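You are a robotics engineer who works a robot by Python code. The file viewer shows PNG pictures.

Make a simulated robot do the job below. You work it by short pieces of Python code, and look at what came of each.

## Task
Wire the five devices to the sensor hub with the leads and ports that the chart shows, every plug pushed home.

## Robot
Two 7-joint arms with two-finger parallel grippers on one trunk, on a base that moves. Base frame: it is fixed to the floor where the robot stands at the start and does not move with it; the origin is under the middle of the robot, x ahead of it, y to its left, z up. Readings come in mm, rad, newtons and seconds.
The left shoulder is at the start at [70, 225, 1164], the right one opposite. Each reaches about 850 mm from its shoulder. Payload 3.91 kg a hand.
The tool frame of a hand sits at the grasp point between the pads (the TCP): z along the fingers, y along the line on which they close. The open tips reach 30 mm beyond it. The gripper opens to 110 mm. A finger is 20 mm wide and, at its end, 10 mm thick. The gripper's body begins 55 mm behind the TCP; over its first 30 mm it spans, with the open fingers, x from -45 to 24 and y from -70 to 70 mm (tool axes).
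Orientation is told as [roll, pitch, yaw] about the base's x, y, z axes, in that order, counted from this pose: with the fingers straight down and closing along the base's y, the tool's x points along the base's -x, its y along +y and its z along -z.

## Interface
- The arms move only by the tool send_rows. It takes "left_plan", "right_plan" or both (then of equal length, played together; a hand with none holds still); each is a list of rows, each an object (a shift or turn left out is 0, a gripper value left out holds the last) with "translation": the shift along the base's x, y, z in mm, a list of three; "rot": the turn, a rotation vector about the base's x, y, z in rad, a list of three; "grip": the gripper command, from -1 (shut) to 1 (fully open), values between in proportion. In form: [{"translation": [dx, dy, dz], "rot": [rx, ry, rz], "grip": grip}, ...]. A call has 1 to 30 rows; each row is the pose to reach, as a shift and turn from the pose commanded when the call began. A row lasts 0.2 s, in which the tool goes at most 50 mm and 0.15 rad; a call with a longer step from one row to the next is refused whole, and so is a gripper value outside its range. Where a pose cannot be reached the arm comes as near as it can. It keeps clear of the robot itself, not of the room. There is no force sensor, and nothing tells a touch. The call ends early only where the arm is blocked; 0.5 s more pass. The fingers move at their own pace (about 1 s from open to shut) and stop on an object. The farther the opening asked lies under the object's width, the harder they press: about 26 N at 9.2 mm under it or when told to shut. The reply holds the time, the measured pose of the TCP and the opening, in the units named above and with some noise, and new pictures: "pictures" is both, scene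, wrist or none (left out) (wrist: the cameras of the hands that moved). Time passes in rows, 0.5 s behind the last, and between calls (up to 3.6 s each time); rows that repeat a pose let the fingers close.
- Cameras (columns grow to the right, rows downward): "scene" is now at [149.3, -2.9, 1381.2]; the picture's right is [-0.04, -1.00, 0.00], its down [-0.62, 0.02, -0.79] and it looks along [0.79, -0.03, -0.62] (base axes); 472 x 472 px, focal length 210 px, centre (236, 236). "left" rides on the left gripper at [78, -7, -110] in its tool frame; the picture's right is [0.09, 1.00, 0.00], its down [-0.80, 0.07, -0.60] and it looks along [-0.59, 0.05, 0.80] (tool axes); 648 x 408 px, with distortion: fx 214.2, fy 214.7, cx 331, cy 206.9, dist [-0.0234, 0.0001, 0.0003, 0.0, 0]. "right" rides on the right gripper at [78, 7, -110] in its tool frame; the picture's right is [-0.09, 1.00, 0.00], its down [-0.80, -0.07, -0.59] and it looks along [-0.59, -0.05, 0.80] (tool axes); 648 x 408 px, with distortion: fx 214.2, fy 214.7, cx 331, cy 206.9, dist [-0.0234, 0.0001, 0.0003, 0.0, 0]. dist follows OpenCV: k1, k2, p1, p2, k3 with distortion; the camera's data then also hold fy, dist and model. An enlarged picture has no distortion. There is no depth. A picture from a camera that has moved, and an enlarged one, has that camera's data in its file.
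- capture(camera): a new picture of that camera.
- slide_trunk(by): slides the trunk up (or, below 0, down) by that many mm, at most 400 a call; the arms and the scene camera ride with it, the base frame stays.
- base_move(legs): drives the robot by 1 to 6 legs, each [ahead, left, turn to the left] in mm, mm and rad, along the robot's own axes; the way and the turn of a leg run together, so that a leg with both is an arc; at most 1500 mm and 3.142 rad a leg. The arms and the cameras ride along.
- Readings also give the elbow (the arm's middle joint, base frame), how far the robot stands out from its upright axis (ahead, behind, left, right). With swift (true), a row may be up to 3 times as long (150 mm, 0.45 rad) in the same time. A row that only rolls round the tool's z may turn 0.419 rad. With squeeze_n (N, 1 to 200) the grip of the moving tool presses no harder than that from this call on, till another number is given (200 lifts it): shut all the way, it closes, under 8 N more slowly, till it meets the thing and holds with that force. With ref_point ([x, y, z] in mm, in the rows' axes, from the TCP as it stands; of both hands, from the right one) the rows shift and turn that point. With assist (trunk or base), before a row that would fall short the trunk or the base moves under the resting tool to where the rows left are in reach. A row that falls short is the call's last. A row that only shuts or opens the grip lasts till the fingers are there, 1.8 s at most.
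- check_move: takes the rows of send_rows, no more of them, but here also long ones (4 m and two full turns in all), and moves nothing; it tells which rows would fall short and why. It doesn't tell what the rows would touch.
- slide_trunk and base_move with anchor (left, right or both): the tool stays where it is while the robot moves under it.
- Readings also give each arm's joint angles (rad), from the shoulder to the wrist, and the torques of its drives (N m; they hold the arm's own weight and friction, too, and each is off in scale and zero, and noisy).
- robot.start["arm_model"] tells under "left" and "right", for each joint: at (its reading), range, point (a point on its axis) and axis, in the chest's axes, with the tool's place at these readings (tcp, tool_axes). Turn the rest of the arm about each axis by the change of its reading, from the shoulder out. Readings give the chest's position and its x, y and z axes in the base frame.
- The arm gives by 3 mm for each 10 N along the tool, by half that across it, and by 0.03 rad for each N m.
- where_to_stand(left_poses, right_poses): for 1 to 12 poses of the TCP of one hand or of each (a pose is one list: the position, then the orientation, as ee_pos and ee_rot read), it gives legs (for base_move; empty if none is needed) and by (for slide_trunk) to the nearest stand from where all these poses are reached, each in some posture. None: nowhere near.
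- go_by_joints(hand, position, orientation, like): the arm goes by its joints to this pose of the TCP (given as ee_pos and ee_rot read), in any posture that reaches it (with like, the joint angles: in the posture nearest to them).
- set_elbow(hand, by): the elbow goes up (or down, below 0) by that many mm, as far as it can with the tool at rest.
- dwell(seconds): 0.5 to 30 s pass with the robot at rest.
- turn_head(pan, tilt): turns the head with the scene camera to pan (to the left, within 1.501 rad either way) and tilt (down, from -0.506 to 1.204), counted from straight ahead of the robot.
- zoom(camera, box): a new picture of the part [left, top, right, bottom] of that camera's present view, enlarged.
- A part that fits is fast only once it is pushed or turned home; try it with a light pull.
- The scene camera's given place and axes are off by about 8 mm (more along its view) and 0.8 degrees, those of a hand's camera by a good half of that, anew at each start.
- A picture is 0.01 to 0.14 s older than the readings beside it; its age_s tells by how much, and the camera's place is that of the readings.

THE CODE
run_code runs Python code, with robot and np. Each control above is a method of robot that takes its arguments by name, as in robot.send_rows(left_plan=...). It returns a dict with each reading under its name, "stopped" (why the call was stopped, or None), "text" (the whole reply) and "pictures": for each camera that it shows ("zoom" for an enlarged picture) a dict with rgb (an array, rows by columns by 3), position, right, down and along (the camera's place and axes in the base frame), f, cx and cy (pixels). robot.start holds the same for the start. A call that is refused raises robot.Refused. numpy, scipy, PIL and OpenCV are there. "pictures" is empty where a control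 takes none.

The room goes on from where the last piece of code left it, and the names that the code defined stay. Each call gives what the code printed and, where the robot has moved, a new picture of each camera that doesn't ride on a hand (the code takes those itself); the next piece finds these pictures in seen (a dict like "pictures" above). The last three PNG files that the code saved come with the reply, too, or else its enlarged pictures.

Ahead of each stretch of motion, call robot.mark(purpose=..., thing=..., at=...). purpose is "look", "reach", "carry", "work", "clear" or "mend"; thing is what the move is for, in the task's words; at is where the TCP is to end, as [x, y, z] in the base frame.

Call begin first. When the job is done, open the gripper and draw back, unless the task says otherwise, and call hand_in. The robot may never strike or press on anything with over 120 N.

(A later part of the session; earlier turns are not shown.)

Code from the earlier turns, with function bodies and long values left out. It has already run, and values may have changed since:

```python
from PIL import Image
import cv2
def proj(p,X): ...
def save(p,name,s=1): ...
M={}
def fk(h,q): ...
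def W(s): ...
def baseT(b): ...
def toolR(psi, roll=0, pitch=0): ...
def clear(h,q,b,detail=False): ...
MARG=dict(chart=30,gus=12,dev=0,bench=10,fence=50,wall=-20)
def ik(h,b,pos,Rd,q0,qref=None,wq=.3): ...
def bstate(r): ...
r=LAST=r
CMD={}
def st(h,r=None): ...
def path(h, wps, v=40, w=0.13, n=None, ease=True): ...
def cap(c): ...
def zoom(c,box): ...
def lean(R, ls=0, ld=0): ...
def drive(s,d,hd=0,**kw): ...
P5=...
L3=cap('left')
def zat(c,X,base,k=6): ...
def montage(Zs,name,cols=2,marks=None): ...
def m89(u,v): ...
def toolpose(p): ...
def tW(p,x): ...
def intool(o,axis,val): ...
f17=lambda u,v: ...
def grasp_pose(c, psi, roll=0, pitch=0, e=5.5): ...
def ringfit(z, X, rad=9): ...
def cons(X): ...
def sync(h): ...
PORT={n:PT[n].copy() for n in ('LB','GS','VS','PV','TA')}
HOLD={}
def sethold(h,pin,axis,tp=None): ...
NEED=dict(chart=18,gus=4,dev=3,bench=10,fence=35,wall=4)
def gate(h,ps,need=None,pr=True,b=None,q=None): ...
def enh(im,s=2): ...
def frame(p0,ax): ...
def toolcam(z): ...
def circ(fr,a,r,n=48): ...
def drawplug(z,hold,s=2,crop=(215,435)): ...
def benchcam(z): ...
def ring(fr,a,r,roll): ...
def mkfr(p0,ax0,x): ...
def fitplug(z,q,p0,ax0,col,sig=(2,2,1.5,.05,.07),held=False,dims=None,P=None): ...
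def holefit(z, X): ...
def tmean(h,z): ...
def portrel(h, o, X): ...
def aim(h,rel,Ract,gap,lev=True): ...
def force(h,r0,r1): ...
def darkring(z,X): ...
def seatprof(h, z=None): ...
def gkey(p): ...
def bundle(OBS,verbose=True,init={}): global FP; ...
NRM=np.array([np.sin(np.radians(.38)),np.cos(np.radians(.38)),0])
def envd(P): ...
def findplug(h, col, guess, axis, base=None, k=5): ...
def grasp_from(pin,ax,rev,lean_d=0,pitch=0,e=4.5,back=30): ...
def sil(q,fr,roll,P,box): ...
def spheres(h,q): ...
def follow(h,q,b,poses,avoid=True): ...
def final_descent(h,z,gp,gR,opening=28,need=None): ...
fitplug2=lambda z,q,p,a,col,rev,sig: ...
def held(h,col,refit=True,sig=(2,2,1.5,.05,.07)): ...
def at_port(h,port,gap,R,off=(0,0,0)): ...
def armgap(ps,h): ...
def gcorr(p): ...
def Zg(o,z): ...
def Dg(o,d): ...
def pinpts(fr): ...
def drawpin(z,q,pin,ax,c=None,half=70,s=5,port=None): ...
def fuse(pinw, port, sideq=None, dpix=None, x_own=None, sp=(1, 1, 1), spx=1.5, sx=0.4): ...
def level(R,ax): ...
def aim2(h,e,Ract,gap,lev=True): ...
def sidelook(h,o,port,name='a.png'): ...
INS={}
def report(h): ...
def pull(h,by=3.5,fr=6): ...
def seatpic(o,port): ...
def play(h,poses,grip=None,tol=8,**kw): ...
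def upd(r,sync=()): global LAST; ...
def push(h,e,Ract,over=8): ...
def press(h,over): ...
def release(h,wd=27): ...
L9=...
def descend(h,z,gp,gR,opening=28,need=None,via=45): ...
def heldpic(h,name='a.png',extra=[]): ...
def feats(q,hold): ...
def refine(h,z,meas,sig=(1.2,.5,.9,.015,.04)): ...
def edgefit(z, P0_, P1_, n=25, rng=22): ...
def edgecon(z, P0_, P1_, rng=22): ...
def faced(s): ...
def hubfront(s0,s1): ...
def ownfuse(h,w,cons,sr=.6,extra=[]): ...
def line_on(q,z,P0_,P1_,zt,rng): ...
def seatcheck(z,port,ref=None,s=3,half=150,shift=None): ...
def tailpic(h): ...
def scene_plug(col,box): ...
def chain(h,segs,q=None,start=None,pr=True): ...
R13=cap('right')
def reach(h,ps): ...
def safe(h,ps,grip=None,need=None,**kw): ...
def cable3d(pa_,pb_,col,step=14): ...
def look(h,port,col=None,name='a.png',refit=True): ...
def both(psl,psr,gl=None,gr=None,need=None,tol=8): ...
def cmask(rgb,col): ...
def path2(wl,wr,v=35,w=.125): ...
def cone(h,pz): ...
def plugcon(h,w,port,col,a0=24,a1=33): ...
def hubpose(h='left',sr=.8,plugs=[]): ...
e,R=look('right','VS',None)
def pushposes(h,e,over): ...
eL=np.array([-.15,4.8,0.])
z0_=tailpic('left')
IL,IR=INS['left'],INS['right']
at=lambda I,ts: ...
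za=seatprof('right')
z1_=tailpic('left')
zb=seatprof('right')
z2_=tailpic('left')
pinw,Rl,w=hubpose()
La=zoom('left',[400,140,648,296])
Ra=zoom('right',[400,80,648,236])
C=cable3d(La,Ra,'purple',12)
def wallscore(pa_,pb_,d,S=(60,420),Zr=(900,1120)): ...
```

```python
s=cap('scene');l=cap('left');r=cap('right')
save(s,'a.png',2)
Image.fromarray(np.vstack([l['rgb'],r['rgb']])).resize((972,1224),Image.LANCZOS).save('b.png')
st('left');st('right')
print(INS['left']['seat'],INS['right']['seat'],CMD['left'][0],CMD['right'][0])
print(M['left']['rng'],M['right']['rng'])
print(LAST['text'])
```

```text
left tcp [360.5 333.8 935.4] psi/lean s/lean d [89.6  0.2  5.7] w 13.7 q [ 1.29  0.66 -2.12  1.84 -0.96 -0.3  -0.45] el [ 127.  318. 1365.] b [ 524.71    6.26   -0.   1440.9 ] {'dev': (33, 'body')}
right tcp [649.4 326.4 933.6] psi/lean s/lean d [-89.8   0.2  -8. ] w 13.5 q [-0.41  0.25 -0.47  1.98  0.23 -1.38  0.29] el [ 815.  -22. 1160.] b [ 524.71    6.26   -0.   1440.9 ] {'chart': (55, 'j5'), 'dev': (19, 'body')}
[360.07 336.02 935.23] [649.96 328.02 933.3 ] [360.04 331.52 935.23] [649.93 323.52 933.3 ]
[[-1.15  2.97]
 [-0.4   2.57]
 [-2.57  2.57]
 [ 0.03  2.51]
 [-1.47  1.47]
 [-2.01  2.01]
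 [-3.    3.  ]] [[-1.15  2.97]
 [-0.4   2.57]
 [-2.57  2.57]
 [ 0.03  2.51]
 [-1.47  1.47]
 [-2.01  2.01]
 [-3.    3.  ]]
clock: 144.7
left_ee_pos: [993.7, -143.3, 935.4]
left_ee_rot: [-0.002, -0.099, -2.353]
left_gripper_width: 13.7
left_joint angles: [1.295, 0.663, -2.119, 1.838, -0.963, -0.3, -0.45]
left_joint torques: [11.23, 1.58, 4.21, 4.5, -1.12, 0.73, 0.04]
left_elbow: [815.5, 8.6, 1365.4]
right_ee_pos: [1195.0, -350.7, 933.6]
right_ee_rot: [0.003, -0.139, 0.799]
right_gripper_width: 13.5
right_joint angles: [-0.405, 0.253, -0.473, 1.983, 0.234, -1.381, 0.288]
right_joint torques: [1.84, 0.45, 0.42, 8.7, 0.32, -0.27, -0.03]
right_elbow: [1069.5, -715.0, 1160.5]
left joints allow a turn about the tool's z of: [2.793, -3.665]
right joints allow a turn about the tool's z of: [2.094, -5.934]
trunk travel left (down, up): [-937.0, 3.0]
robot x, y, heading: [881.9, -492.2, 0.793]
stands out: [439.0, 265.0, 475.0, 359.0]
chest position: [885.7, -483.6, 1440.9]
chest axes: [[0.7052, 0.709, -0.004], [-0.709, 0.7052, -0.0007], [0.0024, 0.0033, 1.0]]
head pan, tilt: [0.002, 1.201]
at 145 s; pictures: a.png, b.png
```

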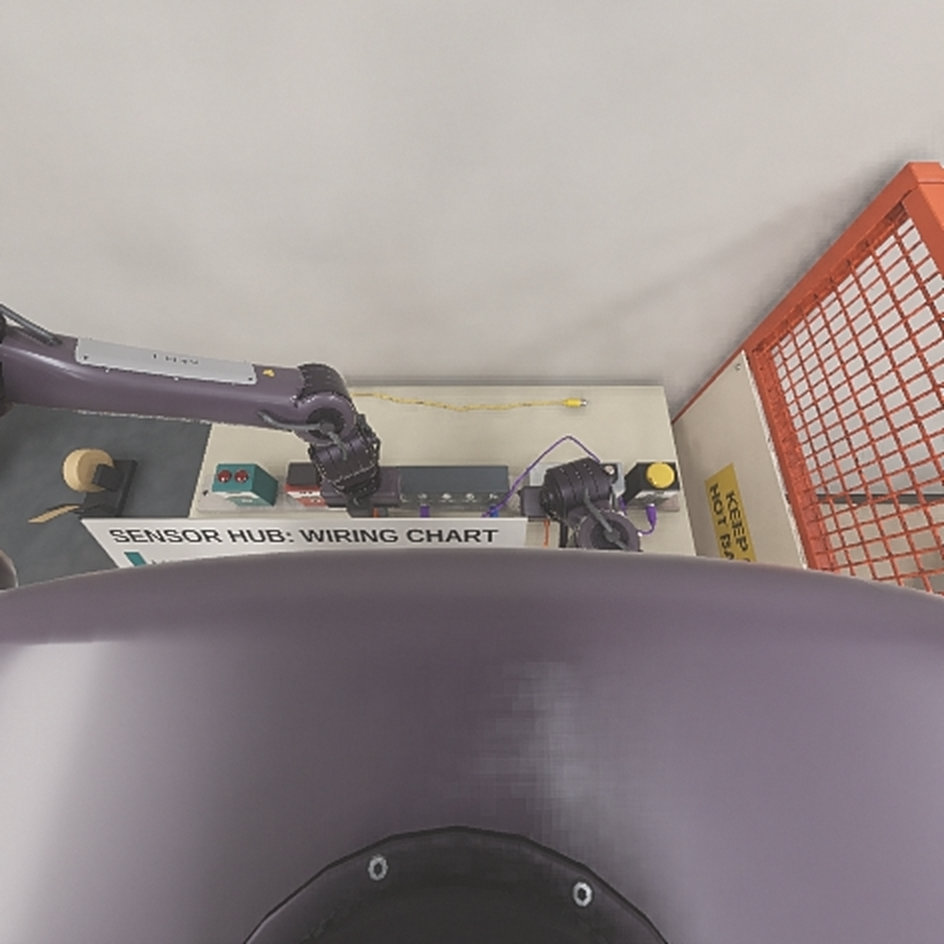

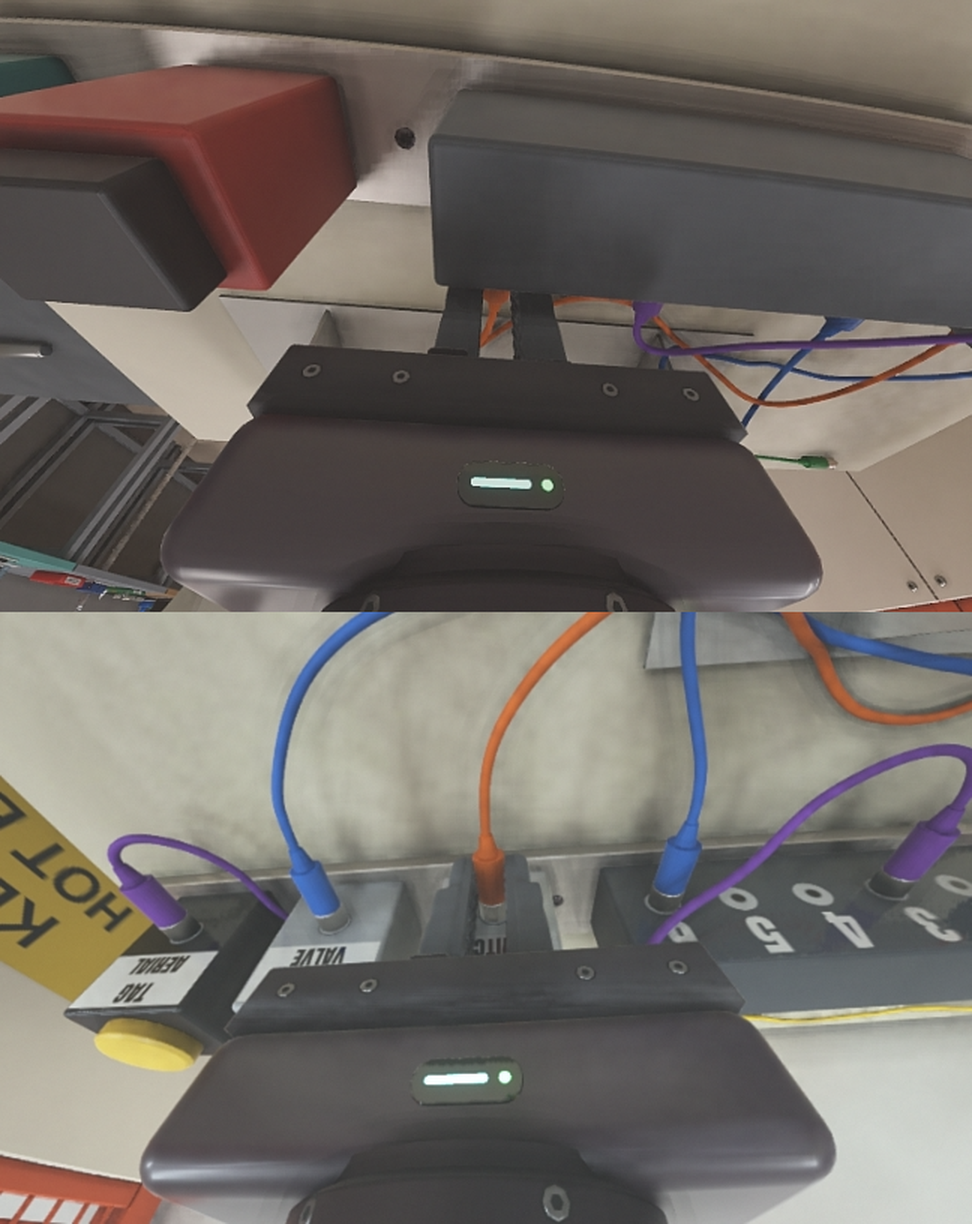

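```python
np.set_printoptions(precision=2,suppress=True,linewidth=200)
b0=bstate(LAST);qL=np.array(LAST['left_joint angles']);qR=np.array(LAST['right_joint angles'])
R,t=baseT(b0)
for h,q in(('left',qL),('right',qR)):
    P,A,tcp,Rt,_=fk(h,q);print(h,[(R@p+t).round().tolist() for p in P],(R@tcp+t).round())
def simto(h,q,b,wps,start=None,pr=True):
    R,t=baseT(b);P,A,tcp,Rt,_=fk(h,q);CM=CMD[h];CMD[h]=start or (R@tcp+t,R@Rt)
    try: ps=path(h,wps,v=35,w=.125)
    finally: CMD[h]=CM
    ok,Q,mn=gate(h,ps,q=q,b=b,pr=False);P,A,tcp,Rt,_=fk(h,Q[-1]);err=np.linalg.norm(R@tcp+t-ps[-1][0])
    lim=np.minimum(Q-M[h]['rng'][:,0],M[h]['rng'][:,1]-Q).min(0)
    if pr: print(h,len(ps),'OK' if ok else 'NO','err %.1f'%err,'q',Q[-1],'el',(R@P[3]+t).round(),'lim j%d %.2f'%(lim.argmin()+1,lim.min()),{k:v for k,v in mn.items() if v[0]<NEED[k]+25})
    return Q[-1],ok and err<1,mn
for b in([524.7,6,0,1441],[480,6,0,1441],[480,45,0,1441],[440,45,0,1441],[480,45,0,1400],[524.7,45,0,1400]):
    b=np.array(b,float);print('base',b)
    q,_,_=simto('left',qL,b,[([360+b[0]-525,340+b[1]-6,1040],toolR(90,0,5)),([150,500,1020],toolR(170)),([86,561,950],toolR(180)),([86,561,894],toolR(180))])
    q,_,_=simto('right',qR,b,[([650+b[0]-525,320+b[1]-6,1040],toolR(-90,0,10)),([700,500,1020],lean(toolR(-170),0,-8)),([729,558,950],toolR(180)),([729,558,894],toolR(180))])
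```

```text
left [[370.0, 76.0, 1441.0], [300.0, 76.0, 1441.0], [245.0, 144.0, 1422.0], [130.0, 311.0, 1365.0], [353.0, 371.0, 1197.0], [362.0, 344.0, 1127.0], [362.0, 339.0, 1072.0]] [362. 326. 938.]
right [[680.0, 75.0, 1441.0], [750.0, 75.0, 1441.0], [773.0, 40.0, 1361.0], [816.0, -24.0, 1165.0], [674.0, 222.0, 1128.0], [653.0, 293.0, 1125.0], [652.0, 301.0, 1070.0]] [652. 321. 937.]
base [ 524.7    6.     0.  1441. ]
left 21 OK err 0.0 q [ 1.08  0.38 -2.23  0.21 -0.8   0.61  0.25] el [ 203.  320. 1297.] lim j4 0.18 {'wall': (7, 'j6')}
right 21 OK err 0.0 q [ 0.44 -0.12  0.02  0.92  0.54 -1.33  1.08] el [ 713.  220. 1181.] lim j4 0.24 {'chart': (29, 'j6'), 'wall': (11, 'body')}
base [ 480.    6.    0. 1441.]
left 21 OK err 0.0 q [ 1.13  0.46 -2.01  0.47 -0.9   0.33  0.21] el [ 138.  322. 1316.] lim j5 0.29 {'dev': (24, 'body'), 'wall': (7, 'j6')}
right 21 NO err 0.0 q [ 0.45 -0.09  0.11  0.92  0.54 -1.33  0.99] el [ 682.  223. 1181.] lim j4 0.24 {'chart': (2, 'w'), 'wall': (11, 'body')}
base [ 480.   45.    0. 1441.]
left 21 OK err 0.0 q [ 1.17  0.68 -1.98  0.85 -0.86  0.16  0.3 ] el [  81.  336. 1338.] lim j5 0.29 {'dev': (22, 'body'), 'wall': (8, 'j6')}
right 21 NO err 0.0 q [ 0.29 -0.08  0.07  1.13  0.58 -1.39  0.95] el [ 681.  219. 1161.] lim j4 0.24 {'chart': (14, 'j5'), 'dev': (19, 'body'), 'wall': (11, 'body')}
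base [ 440.   45.    0. 1441.]
left 21 OK err 0.0 q [ 1.17  0.65 -1.96  0.93 -0.88  0.09  0.37] el [  47.  341. 1338.] lim j5 0.29 {'dev': (22, 'body'), 'wall': (8, 'body')}
right 21 NO err 0.0 q [ 0.31 -0.06  0.16  1.11  0.58 -1.38  0.86] el [ 651.  225. 1162.] lim j4 0.24 {'chart': (-22, 'j5'), 'wall': (11, 'body')}
base [ 480.   45.    0. 1400.]
left 23 NO err 0.0 q [ 1.29  0.77 -2.02  1.02 -0.91  0.14  0.35] el [  60.  331. 1329.] lim j5 0.22 {'dev': (-15, 'body'), 'wall': (8, 'body')}
right 22 NO err 0.0 q [ 0.26 -0.03 -0.02  1.28  0.57 -1.53  1.02] el [ 697.  210. 1116.] lim j4 0.16 {'chart': (18, 'j5'), 'dev': (-6, 'body'), 'wall': (11, 'body')}
base [ 524.7   45.     0.  1400. ]
left 23 OK err 0.0 q [ 1.27  0.78 -2.04  0.91 -0.9   0.21  0.25] el [ 101.  327. 1327.] lim j5 0.22 {'dev': (3, 'body'), 'wall': (8, 'j6')}
right 22 NO err 0.0 q [ 0.25 -0.05 -0.11  1.28  0.56 -1.53  1.13] el [ 733.  208. 1115.] lim j4 0.16 {'dev': (-5, 'body'), 'wall': (11, 'body')}
at 145 s; pictures: none, as the robot has not moved
```

```python
print(HOLD, MARG)
HN=(np.array([-30.,0,25.5]),np.array([-1.,0,0]))
def portpose(port,R,hold,gap=-9.5): return np.array(PORT[port])-NRM*(2.2+gap)-R@hold[0],R
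def holdN(pitch,e=4.5,rev=False):
    R=toolR(0,0,pitch);ax=np.array([1.,0,0]) if rev else np.array([-1.,0,0]);c=R[:,2]*(30-e)
    return R.T@(c+30*ax),R.T@ax
for bs,bd in((524.7,40),(524.7,6),(560,40),(590,40),(590,0),(560,-30),(590,-50)):
  for roll in (0,10,20):
    for pitch in (0,8):
        b=np.array([bs,bd,0,1441.]);Rr=lean(toolR(-90.4,0,pitch),roll,0);hold=holdN(pitch);p,_=portpose('H5',Rr,hold,3)
        q,e,c=ik('right',b,p,Rr,qR);cl=clear('right',q,b,True);R,t=baseT(b);P=fk('right',q)[0]
        print((bs,bd),roll,pitch,'e%.1f'%e,q,'el',(R@P[3]+t).round(),{k:cl[k] for k in('chart','fence','dev')})
```

```text
{'right': (array([-28.36,  -0.3 ,  27.88]), array([-0.99, -0.01,  0.13])), 'left': (array([29.88,  0.09, 22.07]), array([ 0.99,  0.  , -0.11]))} {'chart': 55, 'gus': 12, 'dev': 0, 'bench': 10, 'fence': 70, 'wall': -20}
(524.7, 40) 0 0 e0.1 [-0.1   0.03 -0.58  1.68 -1.22 -1.6   1.81] el [ 749.   97. 1141.] {'chart': (50, 'fa'), 'fence': (177, 'el'), 'dev': (32, 'body')}
(524.7, 40) 0 8 e0.3 [ 0.13  0.25 -0.95  1.73 -1.23 -1.42  2.2 ] el [ 809.  160. 1151.] {'chart': (40, 'j6'), 'fence': (121, 'el'), 'dev': (37, 'body')}
(524.7, 40) 10 0 e0.0 [-0.27  0.09 -0.5   1.82 -0.75 -1.42  1.26] el [ 767.   47. 1148.] {'chart': (52, 'cam'), 'fence': (159, 'el'), 'dev': (27, 'body')}
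(524.7, 40) 10 8 e0.3 [ 0.17  0.45 -1.04  1.85 -0.92 -1.15  2.04] el [ 866.  167. 1170.] {'chart': (41, 'j6'), 'fence': (67, 'el'), 'dev': (32, 'body')}
(524.7, 40) 20 0 e0.0 [-0.41 -0.05 -0.27  1.85 -0.8  -1.31  1.02] el [ 729.    8. 1159.] {'chart': (55, 'cam'), 'fence': (196, 'ua'), 'dev': (20, 'body')}
(524.7, 40) 20 8 e0.3 [-0.35  0.28 -0.56  1.92 -0.55 -1.1   1.19] el [ 822.   27. 1161.] {'chart': (43, 'j6'), 'fence': (105, 'el'), 'dev': (25, 'body')}
(524.7, 6) 0 0 e0.2 [-0.03 -0.01 -0.53  1.59 -1.23 -1.59  1.76] el [ 737.   85. 1141.] {'chart': (44, 'fa'), 'fence': (189, 'el'), 'dev': (32, 'body')}
(524.7, 6) 0 8 e0.3 [ 0.17  0.22 -0.88  1.66 -1.23 -1.4   2.13] el [ 799.  139. 1152.] {'chart': (39, 'j6'), 'fence': (131, 'el'), 'dev': (37, 'body')}
(524.7, 6) 10 0 e0.0 [-0.18  0.02 -0.43  1.73 -0.9  -1.44  1.32] el [ 747.   40. 1143.] {'chart': (52, 'cam'), 'fence': (178, 'el'), 'dev': (27, 'body')}
(524.7, 6) 10 8 e0.3 [ 0.22  0.41 -0.99  1.77 -1.   -1.12  2.05] el [ 853.  149. 1169.] {'chart': (41, 'j6'), 'fence': (78, 'el'), 'dev': (32, 'body')}
(524.7, 6) 20 0 e0.0 [-0.28 -0.08 -0.22  1.75 -0.97 -1.32  1.15] el [ 721.   12. 1149.] {'chart': (55, 'cam'), 'fence': (199, 'ua'), 'dev': (20, 'body')}
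(524.7, 6) 20 8 e0.3 [-0.29  0.18 -0.46  1.85 -0.65 -1.14  1.17] el [ 794.    7. 1152.] {'chart': (43, 'j6'), 'fence': (132, 'el'), 'dev': (25, 'body')}
(560, 40) 0 0 e0.0 [-0.07  0.04 -0.73  1.66 -0.8  -1.59  1.54] el [ 785.  104. 1141.] {'chart': (52, 'cam'), 'fence': (143, 'el'), 'dev': (32, 'body')}
(560, 40) 0 8 e0.3 [ 0.18  0.16 -1.    1.64 -1.23 -1.44  2.24] el [ 815.  174. 1149.] {'chart': (40, 'j6'), 'fence': (116, 'el'), 'dev': (37, 'body')}
(560, 40) 10 0 e0.0 [-0.22  0.07 -0.63  1.77 -0.52 -1.43  1.16] el [ 795.   59. 1145.] {'chart': (52, 'cam'), 'fence': (132, 'el'), 'dev': (27, 'body')}
(560, 40) 10 8 e0.4 [ 0.07  0.33 -0.98  1.8  -0.76 -1.26  1.8 ] el [ 866.  142. 1154.] {'chart': (39, 'j6'), 'fence': (66, 'el'), 'dev': (32, 'body')}
(560, 40) 20 0 e0.0 [-0.41 -0.07 -0.41  1.82 -0.47 -1.32  0.81] el [ 757.    8. 1160.] {'chart': (55, 'cam'), 'fence': (164, 'ua'), 'dev': (20, 'body')}
(560, 40) 20 8 e0.3 [-0.28  0.25 -0.68  1.87 -0.42 -1.13  1.17] el [ 847.   45. 1154.] {'chart': (43, 'j6'), 'fence': (81, 'el'), 'dev': (25, 'body')}
(590, 40) 0 0 e0.0 [-0.02  0.01 -0.82  1.6  -0.64 -1.58  1.47] el [ 803.  117. 1141.] {'chart': (52, 'cam'), 'fence': (125, 'el'), 'dev': (32, 'body')}
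(590, 40) 0 8 e0.3 [ 0.23  0.08 -1.06  1.54 -1.23 -1.44  2.29] el [ 821.  189. 1152.] {'chart': (40, 'j6'), 'fence': (111, 'el'), 'dev': (38, 'body')}
(590, 40) 10 0 e0.0 [-0.16  0.04 -0.72  1.71 -0.43 -1.43  1.16] el [ 815.   76. 1143.] {'chart': (52, 'cam'), 'fence': (113, 'el'), 'dev': (27, 'body')}
(590, 40) 10 8 e0.5 [ 0.07  0.24 -1.01  1.74 -0.63 -1.3   1.69] el [ 871.  142. 1148.] {'chart': (39, 'j6'), 'fence': (60, 'el'), 'dev': (32, 'body')}
(590, 40) 20 0 e0.0 [-0.33 -0.04 -0.52  1.76 -0.47 -1.3   0.95] el [ 795.   30. 1152.] {'chart': (55, 'cam'), 'fence': (130, 'ua'), 'dev': (20, 'body')}
(590, 40) 20 8 e0.3 [-0.24  0.19 -0.77  1.82 -0.29 -1.16  1.09] el [ 859.   53. 1149.] {'chart': (44, 'j6'), 'fence': (69, 'el'), 'dev': (25, 'body')}
(590, 0) 0 0 e0.0 [ 0.06 -0.06 -0.72  1.48 -0.83 -1.57  1.56] el [ 784.  104. 1144.] {'chart': (52, 'cam'), 'fence': (135, 'ua'), 'dev': (32, 'body')}
(590, 0) 0 8 e0.3 [ 0.32  0.05 -1.02  1.46 -1.24 -1.38  2.25] el [ 814.  173. 1159.] {'chart': (40, 'j6'), 'fence': (118, 'el'), 'dev': (37, 'body')}
(590, 0) 10 0 e0.0 [-0.09 -0.03 -0.63  1.62 -0.52 -1.44  1.15] el [ 794.   58. 1142.] {'chart': (52, 'cam'), 'fence': (130, 'ua'), 'dev': (27, 'body')}
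(590, 0) 10 8 e0.3 [ 0.44  0.24 -1.21  1.6  -1.05 -1.08  2.28] el [ 869.  201. 1177.] {'chart': (42, 'cam'), 'fence': (65, 'el'), 'dev': (32, 'body')}
(590, 0) 20 0 e0.0 [-0.24 -0.11 -0.43  1.67 -0.54 -1.33  0.93] el [ 773.   17. 1148.] {'chart': (55, 'cam'), 'fence': (139, 'ua'), 'dev': (20, 'body')}
(590, 0) 20 8 e0.3 [-0.17  0.12 -0.67  1.74 -0.44 -1.17  1.15] el [ 839.   36. 1144.] {'chart': (44, 'j6'), 'fence': (88, 'el'), 'dev': (25, 'body')}
(560, -30) 0 0 e0.1 [ 0.15 -0.08 -0.59  1.39 -1.23 -1.55  1.83] el [ 751.  101. 1149.] {'chart': (50, 'fa'), 'fence': (166, 'ua'), 'dev': (32, 'body')}
(560, -30) 0 8 e0.3 [ 0.32  0.11 -0.94  1.47 -1.24 -1.35  2.17] el [ 801.  146. 1161.] {'chart': (39, 'j6'), 'fence': (129, 'el'), 'dev': (37, 'body')}
(560, -30) 10 0 e0.0 [-0.05 -0.05 -0.48  1.58 -0.79 -1.44  1.27] el [ 761.   44. 1142.] {'chart': (52, 'cam'), 'fence': (162, 'ua'), 'dev': (27, 'body')}
(560, -30) 10 8 e0.4 [ 0.45  0.3  -1.14  1.6  -1.07 -1.02  2.23] el [ 858.  175. 1183.] {'chart': (42, 'cam'), 'fence': (75, 'el'), 'dev': (32, 'body')}
(560, -30) 20 0 e0.0 [-0.18 -0.15 -0.28  1.63 -0.74 -1.35  0.99] el [ 735.    6. 1147.] {'chart': (55, 'cam'), 'fence': (170, 'ua'), 'dev': (20, 'body')}
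(560, -30) 20 8 e0.3 [-0.16  0.08 -0.51  1.71 -0.6  -1.17  1.14] el [ 800.    9. 1143.] {'chart': (44, 'j6'), 'fence': (126, 'el'), 'dev': (25, 'body')}
(590, -50) 0 0 e0.0 [ 0.27 -0.12 -0.67  1.25 -1.18 -1.49  1.86] el [ 767.  115. 1161.] {'chart': (52, 'cam'), 'fence': (142, 'ua'), 'dev': (32, 'body')}
(590, -50) 0 8 e0.3 [ 0.48  0.03 -1.07  1.31 -1.25 -1.24  2.27] el [ 807.  168. 1180.] {'chart': (40, 'j6'), 'fence': (124, 'ua'), 'dev': (37, 'body')}
(590, -50) 10 0 e0.0 [ 0.04 -0.1  -0.54  1.46 -0.68 -1.43  1.22] el [ 775.   49. 1145.] {'chart': (52, 'cam'), 'fence': (138, 'ua'), 'dev': (27, 'body')}
(590, -50) 10 8 e0.4 [ 0.53  0.2  -1.18  1.47 -1.06 -0.99  2.24] el [ 858.  177. 1189.] {'chart': (42, 'cam'), 'fence': (76, 'el'), 'dev': (32, 'body')}
(590, -50) 20 0 e0.0 [-0.06 -0.15 -0.36  1.51 -0.74 -1.32  1.08] el [ 763.   20. 1145.] {'chart': (55, 'cam'), 'fence': (141, 'ua'), 'dev': (20, 'body')}
(590, -50) 20 8 e0.3 [-0.07  0.03 -0.57  1.61 -0.55 -1.18  1.14] el [ 813.   16. 1141.] {'chart': (44, 'j6'), 'fence': (114, 'el'), 'dev': (25, 'body')}
at 145 s; pictures: none, as the robot has not moved
```

```python
def yellow_sim(b,roll=10,pitch=4,pl=5,pr=True,lr=0):
    b=np.array(b,float);db=np.r_[b[:2]-b0[:2],b[3]-b0[3]];print('base',b,'roll',roll,'pitch',pitch)
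    q1,_,_=simto('left',qL,b0,[([360,341,1030],toolR(90,0,6))],pr=False);q2,_,_=simto('right',qR,b0,[([650,314,1030],toolR(-90,0,8))],pr=False)
    q1,_,_=simto('left',q1,b,[([150,510,1020],toolR(170)),([86,556,960],toolR(180,0,pl)),([86,561,894],toolR(180,0,pl))])
    q2,_,_=simto('right',q2,b,[([715,520,1020],lean(toolR(-170),0,-5)),([729,556,960],toolR(180,0,pitch)),([729,558,894],toolR(180,0,pitch))])
    q1,_,_=simto('left',q1,b,[([92,545,950],toolR(180,0,pl)),([95,470,1090],lean(toolR(180,0,pl),0,-10)),([100,335,1090],lean(toolR(170,0,pl),0,-10))])
    q2,_,_=simto('right',q2,b,[([725,545,950],toolR(180,0,pitch)),([722,470,1090],lean(toolR(180,0,pitch),0,-15)),([720,335,1090],lean(toolR(190,0,pitch),5,-15))])
    Rl=lean(toolR(89.6,0,pl),lr,0);Rr=lean(toolR(-90.4,0,pitch),roll,0)
    pL,_=portpose('LB',Rl,holdN(pl,rev=True),8);pR,_=portpose('H5',Rr,holdN(pitch),8)
    q1,_,_=simto('left',q1,b,[([120,310,1020],lean(toolR(110,0,pl),lr,0)),(pL+[0,0,40],Rl),(pL,Rl),(pL+NRM*25,Rl)])
    q2,_,_=simto('right',q2,b,[([640,320,1030],lean(toolR(250,0,pitch),roll,0)),(pR+[10,0,50],Rr),(pR,Rr),(pR+NRM*25,Rr)])
    return q1,q2
for b in([524.7,45,0,1441],[560,45,0,1441],[585,45,0,1441]):
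    for roll,pitch in((10,0),(20,0),(15,5)): yellow_sim(b,roll,pitch)
```

```text
base [ 524.7   45.     0.  1441. ] roll 10 pitch 0
left 18 OK err 0.0 q [ 1.13  0.67 -1.99  0.65 -0.83  0.38  0.17] el [ 127.  333. 1330.] lim j5 0.30 {'wall': (7, 'j6')}
right 18 OK err 0.0 q [ 0.28 -0.11 -0.03  1.13  0.58 -1.39  1.06] el [ 716.  216. 1161.] lim j6 0.26 {'wall': (11, 'body')}
left 13 OK err 0.0 q [ 1.48  1.91 -1.86  2.17 -1.07 -0.13  0.02] el [  11.   31. 1443.] lim j4 0.34 {'wall': (10, 'j6')}
right 13 NO err 0.0 q [-0.56  0.37 -0.38  2.52  0.91 -1.61  1.02] el [ 851.  -20. 1192.] lim j4 -0.00 {'wall': (13, 'body')}
left 16 OK err 0.0 q [ 1.21  1.31 -2.05  1.78 -0.86 -0.2  -1.17] el [  14.  199. 1400.] lim j4 0.35 {'dev': (20, 'body')}
right 16 NO err 0.0 q [-0.33 -0.01 -0.63  1.82  0.45 -1.45  0.16] el [ 736.   33. 1152.] lim j4 0.00 {'chart': (-21, 'j5'), 'gus': (17, 'cam'), 'dev': (22, 'body')}
base [ 524.7   45.     0.  1441. ] roll 20 pitch 0
left 18 OK err 0.0 q [ 1.13  0.67 -1.99  0.65 -0.83  0.38  0.17] el [ 127.  333. 1330.] lim j5 0.30 {'wall': (7, 'j6')}
right 18 OK err 0.0 q [ 0.28 -0.11 -0.03  1.13  0.58 -1.39  1.06] el [ 716.  216. 1161.] lim j6 0.26 {'wall': (11, 'body')}
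left 13 OK err 0.0 q [ 1.48  1.91 -1.86  2.17 -1.07 -0.13  0.02] el [  11.   31. 1443.] lim j4 0.34 {'wall': (10, 'j6')}
right 13 NO err 0.0 q [-0.56  0.37 -0.38  2.52  0.91 -1.61  1.02] el [ 851.  -20. 1192.] lim j4 -0.00 {'wall': (13, 'body')}
left 16 OK err 0.0 q [ 1.21  1.31 -2.05  1.78 -0.86 -0.2  -1.17] el [  14.  199. 1400.] lim j4 0.35 {'dev': (20, 'body')}
right 16 NO err 0.0 q [-0.5  -0.32 -0.34  1.85  0.48 -1.37 -0.31] el [ 648.   -4. 1184.] lim j4 0.00 {'chart': (-24, 'fa'), 'dev': (14, 'body')}
base [ 524.7   45.     0.  1441. ] roll 15 pitch 5
left 18 OK err 0.0 q [ 1.13  0.67 -1.99  0.65 -0.83  0.38  0.17] el [ 127.  333. 1330.] lim j5 0.30 {'wall': (7, 'j6')}
right 18 OK err 0.0 q [ 0.28 -0.06 -0.16  1.12  0.6  -1.39  1.14] el [ 728.  217. 1160.] lim j6 0.26 {'wall': (11, 'body')}
left 13 OK err 0.0 q [ 1.48  1.91 -1.86  2.17 -1.07 -0.13  0.02] el [  11.   31. 1443.] lim j4 0.34 {'wall': (10, 'j6')}
right 13 NO err 0.0 q [-0.45  0.65 -0.57  2.52  0.96 -1.6   1.29] el [ 922.   24. 1212.] lim j4 -0.00 {'fence': (7, 'el'), 'wall': (13, 'body')}
left 16 OK err 0.0 q [ 1.21  1.31 -2.05  1.78 -0.86 -0.2  -1.17] el [  14.  199. 1400.] lim j4 0.35 {'dev': (20, 'body')}
right 16 NO err 0.0 q [-0.49 -0.15 -0.51  1.87  0.51 -1.28 -0.11] el [ 695.   -8. 1172.] lim j4 0.00 {'chart': (-35, 'j5'), 'gus': (25, 'cam'), 'dev': (19, 'body'), 'fence': (13, 'el')}
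base [ 560.   45.    0. 1441.] roll 10 pitch 0
left 18 OK err 0.0 q [ 1.1   0.61 -2.05  0.45 -0.82  0.52  0.11] el [ 177.  338. 1317.] lim j5 0.30 {'wall': (7, 'j6')}
right 18 OK err 0.0 q [ 0.28 -0.14 -0.1   1.12  0.58 -1.38  1.14] el [ 742.  216. 1162.] lim j6 0.26 {'fence': (49, 'el'), 'wall': (11, 'body')}
left 13 OK err 0.0 q [ 1.47  1.93 -1.84  2.08 -1.07 -0.07 -0.08] el [  48.   25. 1445.] lim j5 0.38 {'wall': (10, 'j6')}
right 13 NO err 0.0 q [-0.42  0.54 -0.61  2.5   0.9  -1.61  1.3 ] el [ 931.   22. 1195.] lim j4 0.01 {'fence': (-2, 'el'), 'wall': (13, 'body')}
left 16 OK err 0.0 q [ 1.2   1.36 -2.03  1.71 -0.85 -0.15 -1.27] el [  46.  186. 1404.] lim j5 0.39 {'chart': (42, 'j6'), 'dev': (20, 'body')}
right 16 NO err 0.0 q [-0.26 -0.02 -0.73  1.75  0.44 -1.45  0.27] el [ 765.   52. 1148.] lim j4 0.02 {'chart': (-15, 'j5'), 'gus': (17, 'cam'), 'dev': (22, 'body'), 'fence': (3, 'el')}
base [ 560.   45.    0. 1441.] roll 20 pitch 0
left 18 OK err 0.0 q [ 1.1   0.61 -2.05  0.45 -0.82  0.52  0.11] el [ 177.  338. 1317.] lim j5 0.30 {'wall': (7, 'j6')}
right 18 OK err 0.0 q [ 0.28 -0.14 -0.1   1.12  0.58 -1.38  1.14] el [ 742.  216. 1162.] lim j6 0.26 {'fence': (49, 'el'), 'wall': (11, 'body')}
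left 13 OK err 0.0 q [ 1.47  1.93 -1.84  2.08 -1.07 -0.07 -0.08] el [  48.   25. 1445.] lim j5 0.38 {'wall': (10, 'j6')}
right 13 NO err 0.0 q [-0.42  0.54 -0.61  2.5   0.9  -1.61  1.3 ] el [ 931.   22. 1195.] lim j4 0.01 {'fence': (-2, 'el'), 'wall': (13, 'body')}
left 16 OK err 0.0 q [ 1.2   1.36 -2.03  1.71 -0.85 -0.15 -1.27] el [  46.  186. 1404.] lim j5 0.39 {'chart': (42, 'j6'), 'dev': (20, 'body')}
right 16 NO err 0.0 q [-0.46 -0.29 -0.44  1.79  0.45 -1.34 -0.16] el [ 691.    4. 1178.] lim j4 0.02 {'chart': (-12, 'j5'), 'dev': (14, 'body'), 'fence': (6, 'el')}
base [ 560.   45.    0. 1441.] roll 15 pitch 5
left 18 OK err 0.0 q [ 1.1   0.61 -2.05  0.45 -0.82  0.52  0.11] el [ 177.  338. 1317.] lim j5 0.30 {'wall': (7, 'j6')}
right 18 OK err 0.0 q [ 0.29 -0.09 -0.23  1.1   0.6  -1.39  1.22] el [ 755.  220. 1162.] lim j6 0.26 {'fence': (49, 'el'), 'wall': (11, 'body')}
left 13 OK err 0.0 q [ 1.47  1.93 -1.84  2.08 -1.07 -0.07 -0.08] el [  48.   25. 1445.] lim j5 0.38 {'wall': (10, 'j6')}
right 13 NO err 0.0 q [-0.23  0.76 -0.83  2.5   0.89 -1.64  1.58] el [ 981.   76. 1216.] lim j4 0.02 {'fence': (-49, 'el'), 'wall': (13, 'body')}
left 16 OK err 0.0 q [ 1.2   1.36 -2.03  1.71 -0.85 -0.15 -1.27] el [  46.  186. 1404.] lim j5 0.39 {'chart': (42, 'j6'), 'dev': (20, 'body')}
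right 16 NO err 0.0 q [-0.41 -0.1  -0.63  1.81  0.47 -1.28  0.08] el [ 744.   12. 1162.] lim j4 0.02 {'chart': (-22, 'j5'), 'gus': (25, 'cam'), 'dev': (19, 'body'), 'fence': (-45, 'el')}
base [ 585.   45.    0. 1441.] roll 10 pitch 0
left 18 OK err 0.0 q [ 1.05  0.53 -2.2   0.23 -0.75  0.72  0.15] el [ 223.  340. 1298.] lim j4 0.20 {'wall': (7, 'j6')}
right 18 NO err 0.0 q [ 0.29 -0.16 -0.15  1.1   0.58 -1.38  1.19] el [ 761.  218. 1164.] lim j2 0.25 {'fence': (24, 'el'), 'wall': (11, 'body')}
left 13 OK err 0.0 q [ 1.32  1.93 -1.72  2.01 -1.02 -0.   -0.13] el [  72.   29. 1460.] lim j4 0.30 {'wall': (10, 'j6')}
right 13 NO err 0.0 q [-0.29  0.62 -0.77  2.48  0.87 -1.63  1.48] el [ 973.   57. 1195.] lim j4 0.03 {'fence': (-43, 'el'), 'wall': (13, 'body')}
left 16 OK err 0.0 q [ 1.06  1.39 -1.87  1.65 -0.87 -0.13 -1.35] el [  68.  174. 1402.] lim j5 0.41 {'chart': (41, 'j6'), 'dev': (20, 'body')}
right 16 NO err 0.0 q [-0.21 -0.04 -0.78  1.7   0.42 -1.44  0.34] el [ 783.   65. 1146.] lim j4 0.04 {'chart': (-10, 'j5'), 'gus': (17, 'cam'), 'dev': (22, 'body'), 'fence': (-38, 'el')}
base [ 585.   45.    0. 1441.] roll 20 pitch 0
left 18 OK err 0.0 q [ 1.05  0.53 -2.2   0.23 -0.75  0.72  0.15] el [ 223.  340. 1298.] lim j4 0.20 {'wall': (7, 'j6')}
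right 18 NO err 0.0 q [ 0.29 -0.16 -0.15  1.1   0.58 -1.38  1.19] el [ 761.  218. 1164.] lim j2 0.25 {'fence': (24, 'el'), 'wall': (11, 'body')}
left 13 OK err 0.0 q [ 1.32  1.93 -1.72  2.01 -1.02 -0.   -0.13] el [  72.   29. 1460.] lim j4 0.30 {'wall': (10, 'j6')}
right 13 NO err 0.0 q [-0.29  0.62 -0.77  2.48  0.87 -1.63  1.48] el [ 973.   57. 1195.] lim j4 0.03 {'fence': (-43, 'el'), 'wall': (13, 'body')}
left 16 OK err 0.0 q [ 1.06  1.39 -1.87  1.65 -0.87 -0.13 -1.35] el [  68.  174. 1402.] lim j5 0.41 {'chart': (41, 'j6'), 'dev': (20, 'body')}
right 16 NO err 0.0 q [-0.43 -0.27 -0.51  1.75  0.42 -1.33 -0.05] el [ 721.   12. 1173.] lim j4 0.04 {'chart': (-6, 'j5'), 'dev': (14, 'body'), 'fence': (-36, 'el')}
base [ 585.   45.    0. 1441.] roll 15 pitch 5
left 18 OK err 0.0 q [ 1.05  0.53 -2.2   0.23 -0.75  0.72  0.15] el [ 223.  340. 1298.] lim j4 0.20 {'wall': (7, 'j6')}
right 18 NO err 0.0 q [ 0.31 -0.11 -0.28  1.07  0.6  -1.39  1.28] el [ 772.  223. 1164.] lim j6 0.26 {'fence': (24, 'el'), 'wall': (11, 'body')}
left 13 OK err 0.0 q [ 1.32  1.93 -1.72  2.01 -1.02 -0.   -0.13] el [  72.   29. 1460.] lim j4 0.30 {'wall': (10, 'j6')}
right 13 NO err 0.0 q [-0.07  0.77 -0.99  2.47  0.83 -1.68  1.75] el [1008.  110. 1215.] lim j4 0.04 {'fence': (-67, 'el'), 'wall': (13, 'body')}
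left 16 OK err 0.0 q [ 1.06  1.39 -1.87  1.65 -0.87 -0.13 -1.35] el [  68.  174. 1402.] lim j5 0.41 {'chart': (41, 'j6'), 'dev': (20, 'body')}
right 16 NO err 0.0 q [-0.35 -0.08 -0.71  1.76  0.43 -1.28  0.22] el [ 774.   28. 1155.] lim j4 0.05 {'chart': (-13, 'j5'), 'gus': (25, 'cam'), 'dev': (19, 'body'), 'fence': (-66, 'el')}
at 145 s; pictures: none, as the robot has not moved
```

```python
def tcpof(h,q,b):
    R,t=baseT(b);P,A,tcp,Rt,_=fk(h,q);return R@tcp+t,R@Rt
def yellow_sim(bp,bi,roll=10,pitch=4,pl=0,lr=0,l1=0,l2=0,pr=True):
    bp=np.array(bp,float);bi=np.array(bi,float);res=[]
    if pr: print('pick',bp,'ins',bi,'roll',roll,'pitch',pitch,'pl',pl)
    def S(h,q,b,w):
        q,ok,mn=simto(h,q,b,w,pr=pr);res.append((h,q,ok,mn));return q
    q1,_,_=simto('left',qL,b0,[([360,341,1030],toolR(90,0,6))],pr=False);q2,_,_=simto('right',qR,b0,[([650,314,1030],toolR(-90,0,8))],pr=False)
    q1=S('left',q1,bp,[([150,500,1020],toolR(170)),([86,552,960],toolR(180,0,pl)),([86,555,894],toolR(180,0,pl))])
    q2=S('right',q2,bp,[([715,520,1020],lean(toolR(-170),0,-5)),([729,556,960],toolR(180,0,pitch)),([729,558,894],toolR(180,0,pitch))])
    q1=S('left',q1,bp,[([90,545,950],toolR(180,0,pl)),([90,480,1050],lean(toolR(180,0,pl),0,-5))])
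    q2=S('right',q2,bp,[([726,545,950],toolR(180,0,pitch)),([726,480,1050],lean(toolR(180,0,pitch),0,-10))])
    Rl=lean(toolR(89.6,0,pl),lr,0);Rr=lean(toolR(-90.4,0,pitch),roll,0)
    pL,_=portpose('LB',Rl,holdN(pl,rev=True),8);pR,_=portpose('H5',Rr,holdN(pitch),8)
    q1=S('left',q1,bi,[([120,325,1045],lean(toolR(160,0,pl),lr,0)),([130,315,1010],lean(toolR(110,0,pl),lr,0)),(pL+[0,0,40],Rl),(pL,Rl),(pL+NRM*25,Rl)])
    q2=S('right',q2,bi,[([720,330,1045],lean(toolR(200,0,pitch),l1,-5)),([630,325,1010],lean(toolR(250,0,pitch),l2,0)),(pR+[10,0,50],Rr),(pR,Rr),(pR+NRM*25,Rr)])
    return res
for bi in([560,-70,0,1441],[590,-70,0,1441]):
    for roll,pitch in((10,0),(20,0),(20,5)): yellow_sim(b0,bi,roll,pitch,-6,l2=roll)
```

```text
pick [ 524.71    6.26   -0.   1440.9 ] ins [ 560.  -70.    0. 1441.] roll 10 pitch 0 pl -6
left 18 OK err 0.0 q [ 1.12  0.48 -2.04  0.42 -0.9   0.29  0.18] el [ 179.  320. 1314.] lim j5 0.30 {'wall': (13, 'j6')}
right 18 OK err 0.0 q [ 0.44 -0.13  0.02  0.92  0.54 -1.33  1.08] el [ 713.  220. 1181.] lim j6 0.27 {'chart': (35, 'j6'), 'wall': (11, 'body')}
left 8 OK err 0.0 q [ 1.49  1.17 -1.9   1.53 -1.13 -0.14  0.37] el [  31.  209. 1425.] lim j5 0.34 {'wall': (15, 'j6')}
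right 8 OK err 0.0 q [ 0.1   0.17 -0.34  1.83  0.8  -1.76  1.13] el [ 794.  124. 1148.] lim j6 0.25 {'wall': (13, 'body')}
left 17 NO err 0.0 q [ 1.32  1.19 -2.11  1.53 -0.69 -0.1  -1.25] el [  63.  119. 1400.] lim j5 0.33 {'chart': (6, 'j5'), 'dev': (24, 'body')}
right 17 NO err 0.0 q [-0.   -0.2  -0.49  1.46  0.22 -1.47  0.27] el [ 716.   18. 1149.] lim j6 0.17 {'chart': (-17, 'j5'), 'gus': (17, 'cam'), 'dev': (22, 'body')}
pick [ 524.71    6.26   -0.   1440.9 ] ins [ 560.  -70.    0. 1441.] roll 20 pitch 0 pl -6
left 18 OK err 0.0 q [ 1.12  0.48 -2.04  0.42 -0.9   0.29  0.18] el [ 179.  320. 1314.] lim j5 0.30 {'wall': (13, 'j6')}
right 18 OK err 0.0 q [ 0.44 -0.13  0.02  0.92  0.54 -1.33  1.08] el [ 713.  220. 1181.] lim j6 0.27 {'chart': (35, 'j6'), 'wall': (11, 'body')}
left 8 OK err 0.0 q [ 1.49  1.17 -1.9   1.53 -1.13 -0.14  0.37] el [  31.  209. 1425.] lim j5 0.34 {'wall': (15, 'j6')}
right 8 OK err 0.0 q [ 0.1   0.17 -0.34  1.83  0.8  -1.76  1.13] el [ 794.  124. 1148.] lim j6 0.25 {'wall': (13, 'body')}
left 17 NO err 0.0 q [ 1.32  1.19 -2.11  1.53 -0.69 -0.1  -1.25] el [  63.  119. 1400.] lim j5 0.33 {'chart': (6, 'j5'), 'dev': (24, 'body')}
right 18 NO err 0.0 q [-0.1  -0.36 -0.24  1.5   0.21 -1.42  0.01] el [ 675.   -8. 1162.] lim j2 0.04 {'chart': (-5, 'j5'), 'dev': (14, 'body')}
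pick [ 524.71    6.26   -0.   1440.9 ] ins [ 560.  -70.    0. 1441.] roll 20 pitch 5 pl -6
left 18 OK err 0.0 q [ 1.12  0.48 -2.04  0.42 -0.9   0.29  0.18] el [ 179.  320. 1314.] lim j5 0.30 {'wall': (13, 'j6')}
right 18 OK err 0.0 q [ 0.44 -0.09 -0.1   0.9   0.56 -1.33  1.15] el [ 720.  220. 1180.] lim j6 0.27 {'chart': (35, 'j6'), 'wall': (11, 'body')}
left 8 OK err 0.0 q [ 1.49  1.17 -1.9   1.53 -1.13 -0.14  0.37] el [  31.  209. 1425.] lim j5 0.34 {'wall': (15, 'j6')}
right 8 OK err 0.0 q [ 0.15  0.27 -0.47  1.82  0.84 -1.78  1.23] el [ 822.  136. 1156.] lim j6 0.23 {'wall': (13, 'body')}
left 17 NO err 0.0 q [ 1.32  1.19 -2.11  1.53 -0.69 -0.1  -1.25] el [  63.  119. 1400.] lim j5 0.33 {'chart': (6, 'j5'), 'dev': (24, 'body')}
right 18 NO err 0.0 q [-0.16 -0.34 -0.28  1.56  0.18 -1.33  0.06] el [ 681.  -26. 1160.] lim j2 0.07 {'chart': (-13, 'j5'), 'dev': (15, 'body'), 'fence': (47, 'el')}
pick [ 524.71    6.26   -0.   1440.9 ] ins [ 590.  -70.    0. 1441.] roll 10 pitch 0 pl -6
left 18 OK err 0.0 q [ 1.12  0.48 -2.04  0.42 -0.9   0.29  0.18] el [ 179.  320. 1314.] lim j5 0.30 {'wall': (13, 'j6')}
right 18 OK err 0.0 q [ 0.44 -0.13  0.02  0.92  0.54 -1.33  1.08] el [ 713.  220. 1181.] lim j6 0.27 {'chart': (35, 'j6'), 'wall': (11, 'body')}
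left 8 OK err 0.0 q [ 1.49  1.17 -1.9   1.53 -1.13 -0.14  0.37] el [  31.  209. 1425.] lim j5 0.34 {'wall': (15, 'j6')}
right 8 OK err 0.0 q [ 0.1   0.17 -0.34  1.83  0.8  -1.76  1.13] el [ 794.  124. 1148.] lim j6 0.25 {'wall': (13, 'body')}
left 17 NO err 0.0 q [ 1.31  1.22 -2.12  1.46 -0.68 -0.04 -1.31] el [  90.  113. 1401.] lim j5 0.34 {'chart': (4, 'j5'), 'dev': (24, 'body')}
right 18 NO err 0.0 q [ 0.04 -0.23 -0.54  1.39  0.2  -1.45  0.35] el [ 737.   29. 1153.] lim j6 0.17 {'chart': (-12, 'j5'), 'gus': (17, 'cam'), 'dev': (22, 'body'), 'fence': (46, 'el')}
pick [ 524.71    6.26   -0.   1440.9 ] ins [ 590.  -70.    0. 1441.] roll 20 pitch 0 pl -6
left 18 OK err 0.0 q [ 1.12  0.48 -2.04  0.42 -0.9   0.29  0.18] el [ 179.  320. 1314.] lim j5 0.30 {'wall': (13, 'j6')}
right 18 OK err 0.0 q [ 0.44 -0.13  0.02  0.92  0.54 -1.33  1.08] el [ 713.  220. 1181.] lim j6 0.27 {'chart': (35, 'j6'), 'wall': (11, 'body')}
left 8 OK err 0.0 q [ 1.49  1.17 -1.9   1.53 -1.13 -0.14  0.37] el [  31.  209. 1425.] lim j5 0.34 {'wall': (15, 'j6')}
right 8 OK err 0.0 q [ 0.1   0.17 -0.34  1.83  0.8  -1.76  1.13] el [ 794.  124. 1148.] lim j6 0.25 {'wall': (13, 'body')}
left 17 NO err 0.0 q [ 1.31  1.22 -2.12  1.46 -0.68 -0.04 -1.31] el [  90.  113. 1401.] lim j5 0.34 {'chart': (4, 'j5'), 'dev': (24, 'body')}
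right 18 NO err 0.0 q [-0.07 -0.36 -0.3   1.45  0.17 -1.39  0.11] el [ 703.   -1. 1162.] lim j2 0.04 {'chart': (2, 'j5'), 'dev': (14, 'body'), 'fence': (46, 'el')}
pick [ 524.71    6.26   -0.   1440.9 ] ins [ 590.  -70.    0. 1441.] roll 20 pitch 5 pl -6
left 18 OK err 0.0 q [ 1.12  0.48 -2.04  0.42 -0.9   0.29  0.18] el [ 179.  320. 1314.] lim j5 0.30 {'wall': (13, 'j6')}
right 18 OK err 0.0 q [ 0.44 -0.09 -0.1   0.9   0.56 -1.33  1.15] el [ 720.  220. 1180.] lim j6 0.27 {'chart': (35, 'j6'), 'wall': (11, 'body')}
left 8 OK err 0.0 q [ 1.49  1.17 -1.9   1.53 -1.13 -0.14  0.37] el [  31.  209. 1425.] lim j5 0.34 {'wall': (15, 'j6')}
right 8 OK err 0.0 q [ 0.15  0.27 -0.47  1.82  0.84 -1.78  1.23] el [ 822.  136. 1156.] lim j6 0.23 {'wall': (13, 'body')}
left 17 NO err 0.0 q [ 1.31  1.22 -2.12  1.46 -0.68 -0.04 -1.31] el [  90.  113. 1401.] lim j5 0.34 {'chart': (4, 'j5'), 'dev': (24, 'body')}
right 18 NO err 0.0 q [-0.12 -0.32 -0.35  1.5   0.14 -1.3   0.18] el [ 714.  -16. 1159.] lim j2 0.08 {'chart': (-5, 'j5'), 'dev': (15, 'body'), 'fence': (22, 'el')}
at 145 s; pictures: none, as the robot has not moved
```

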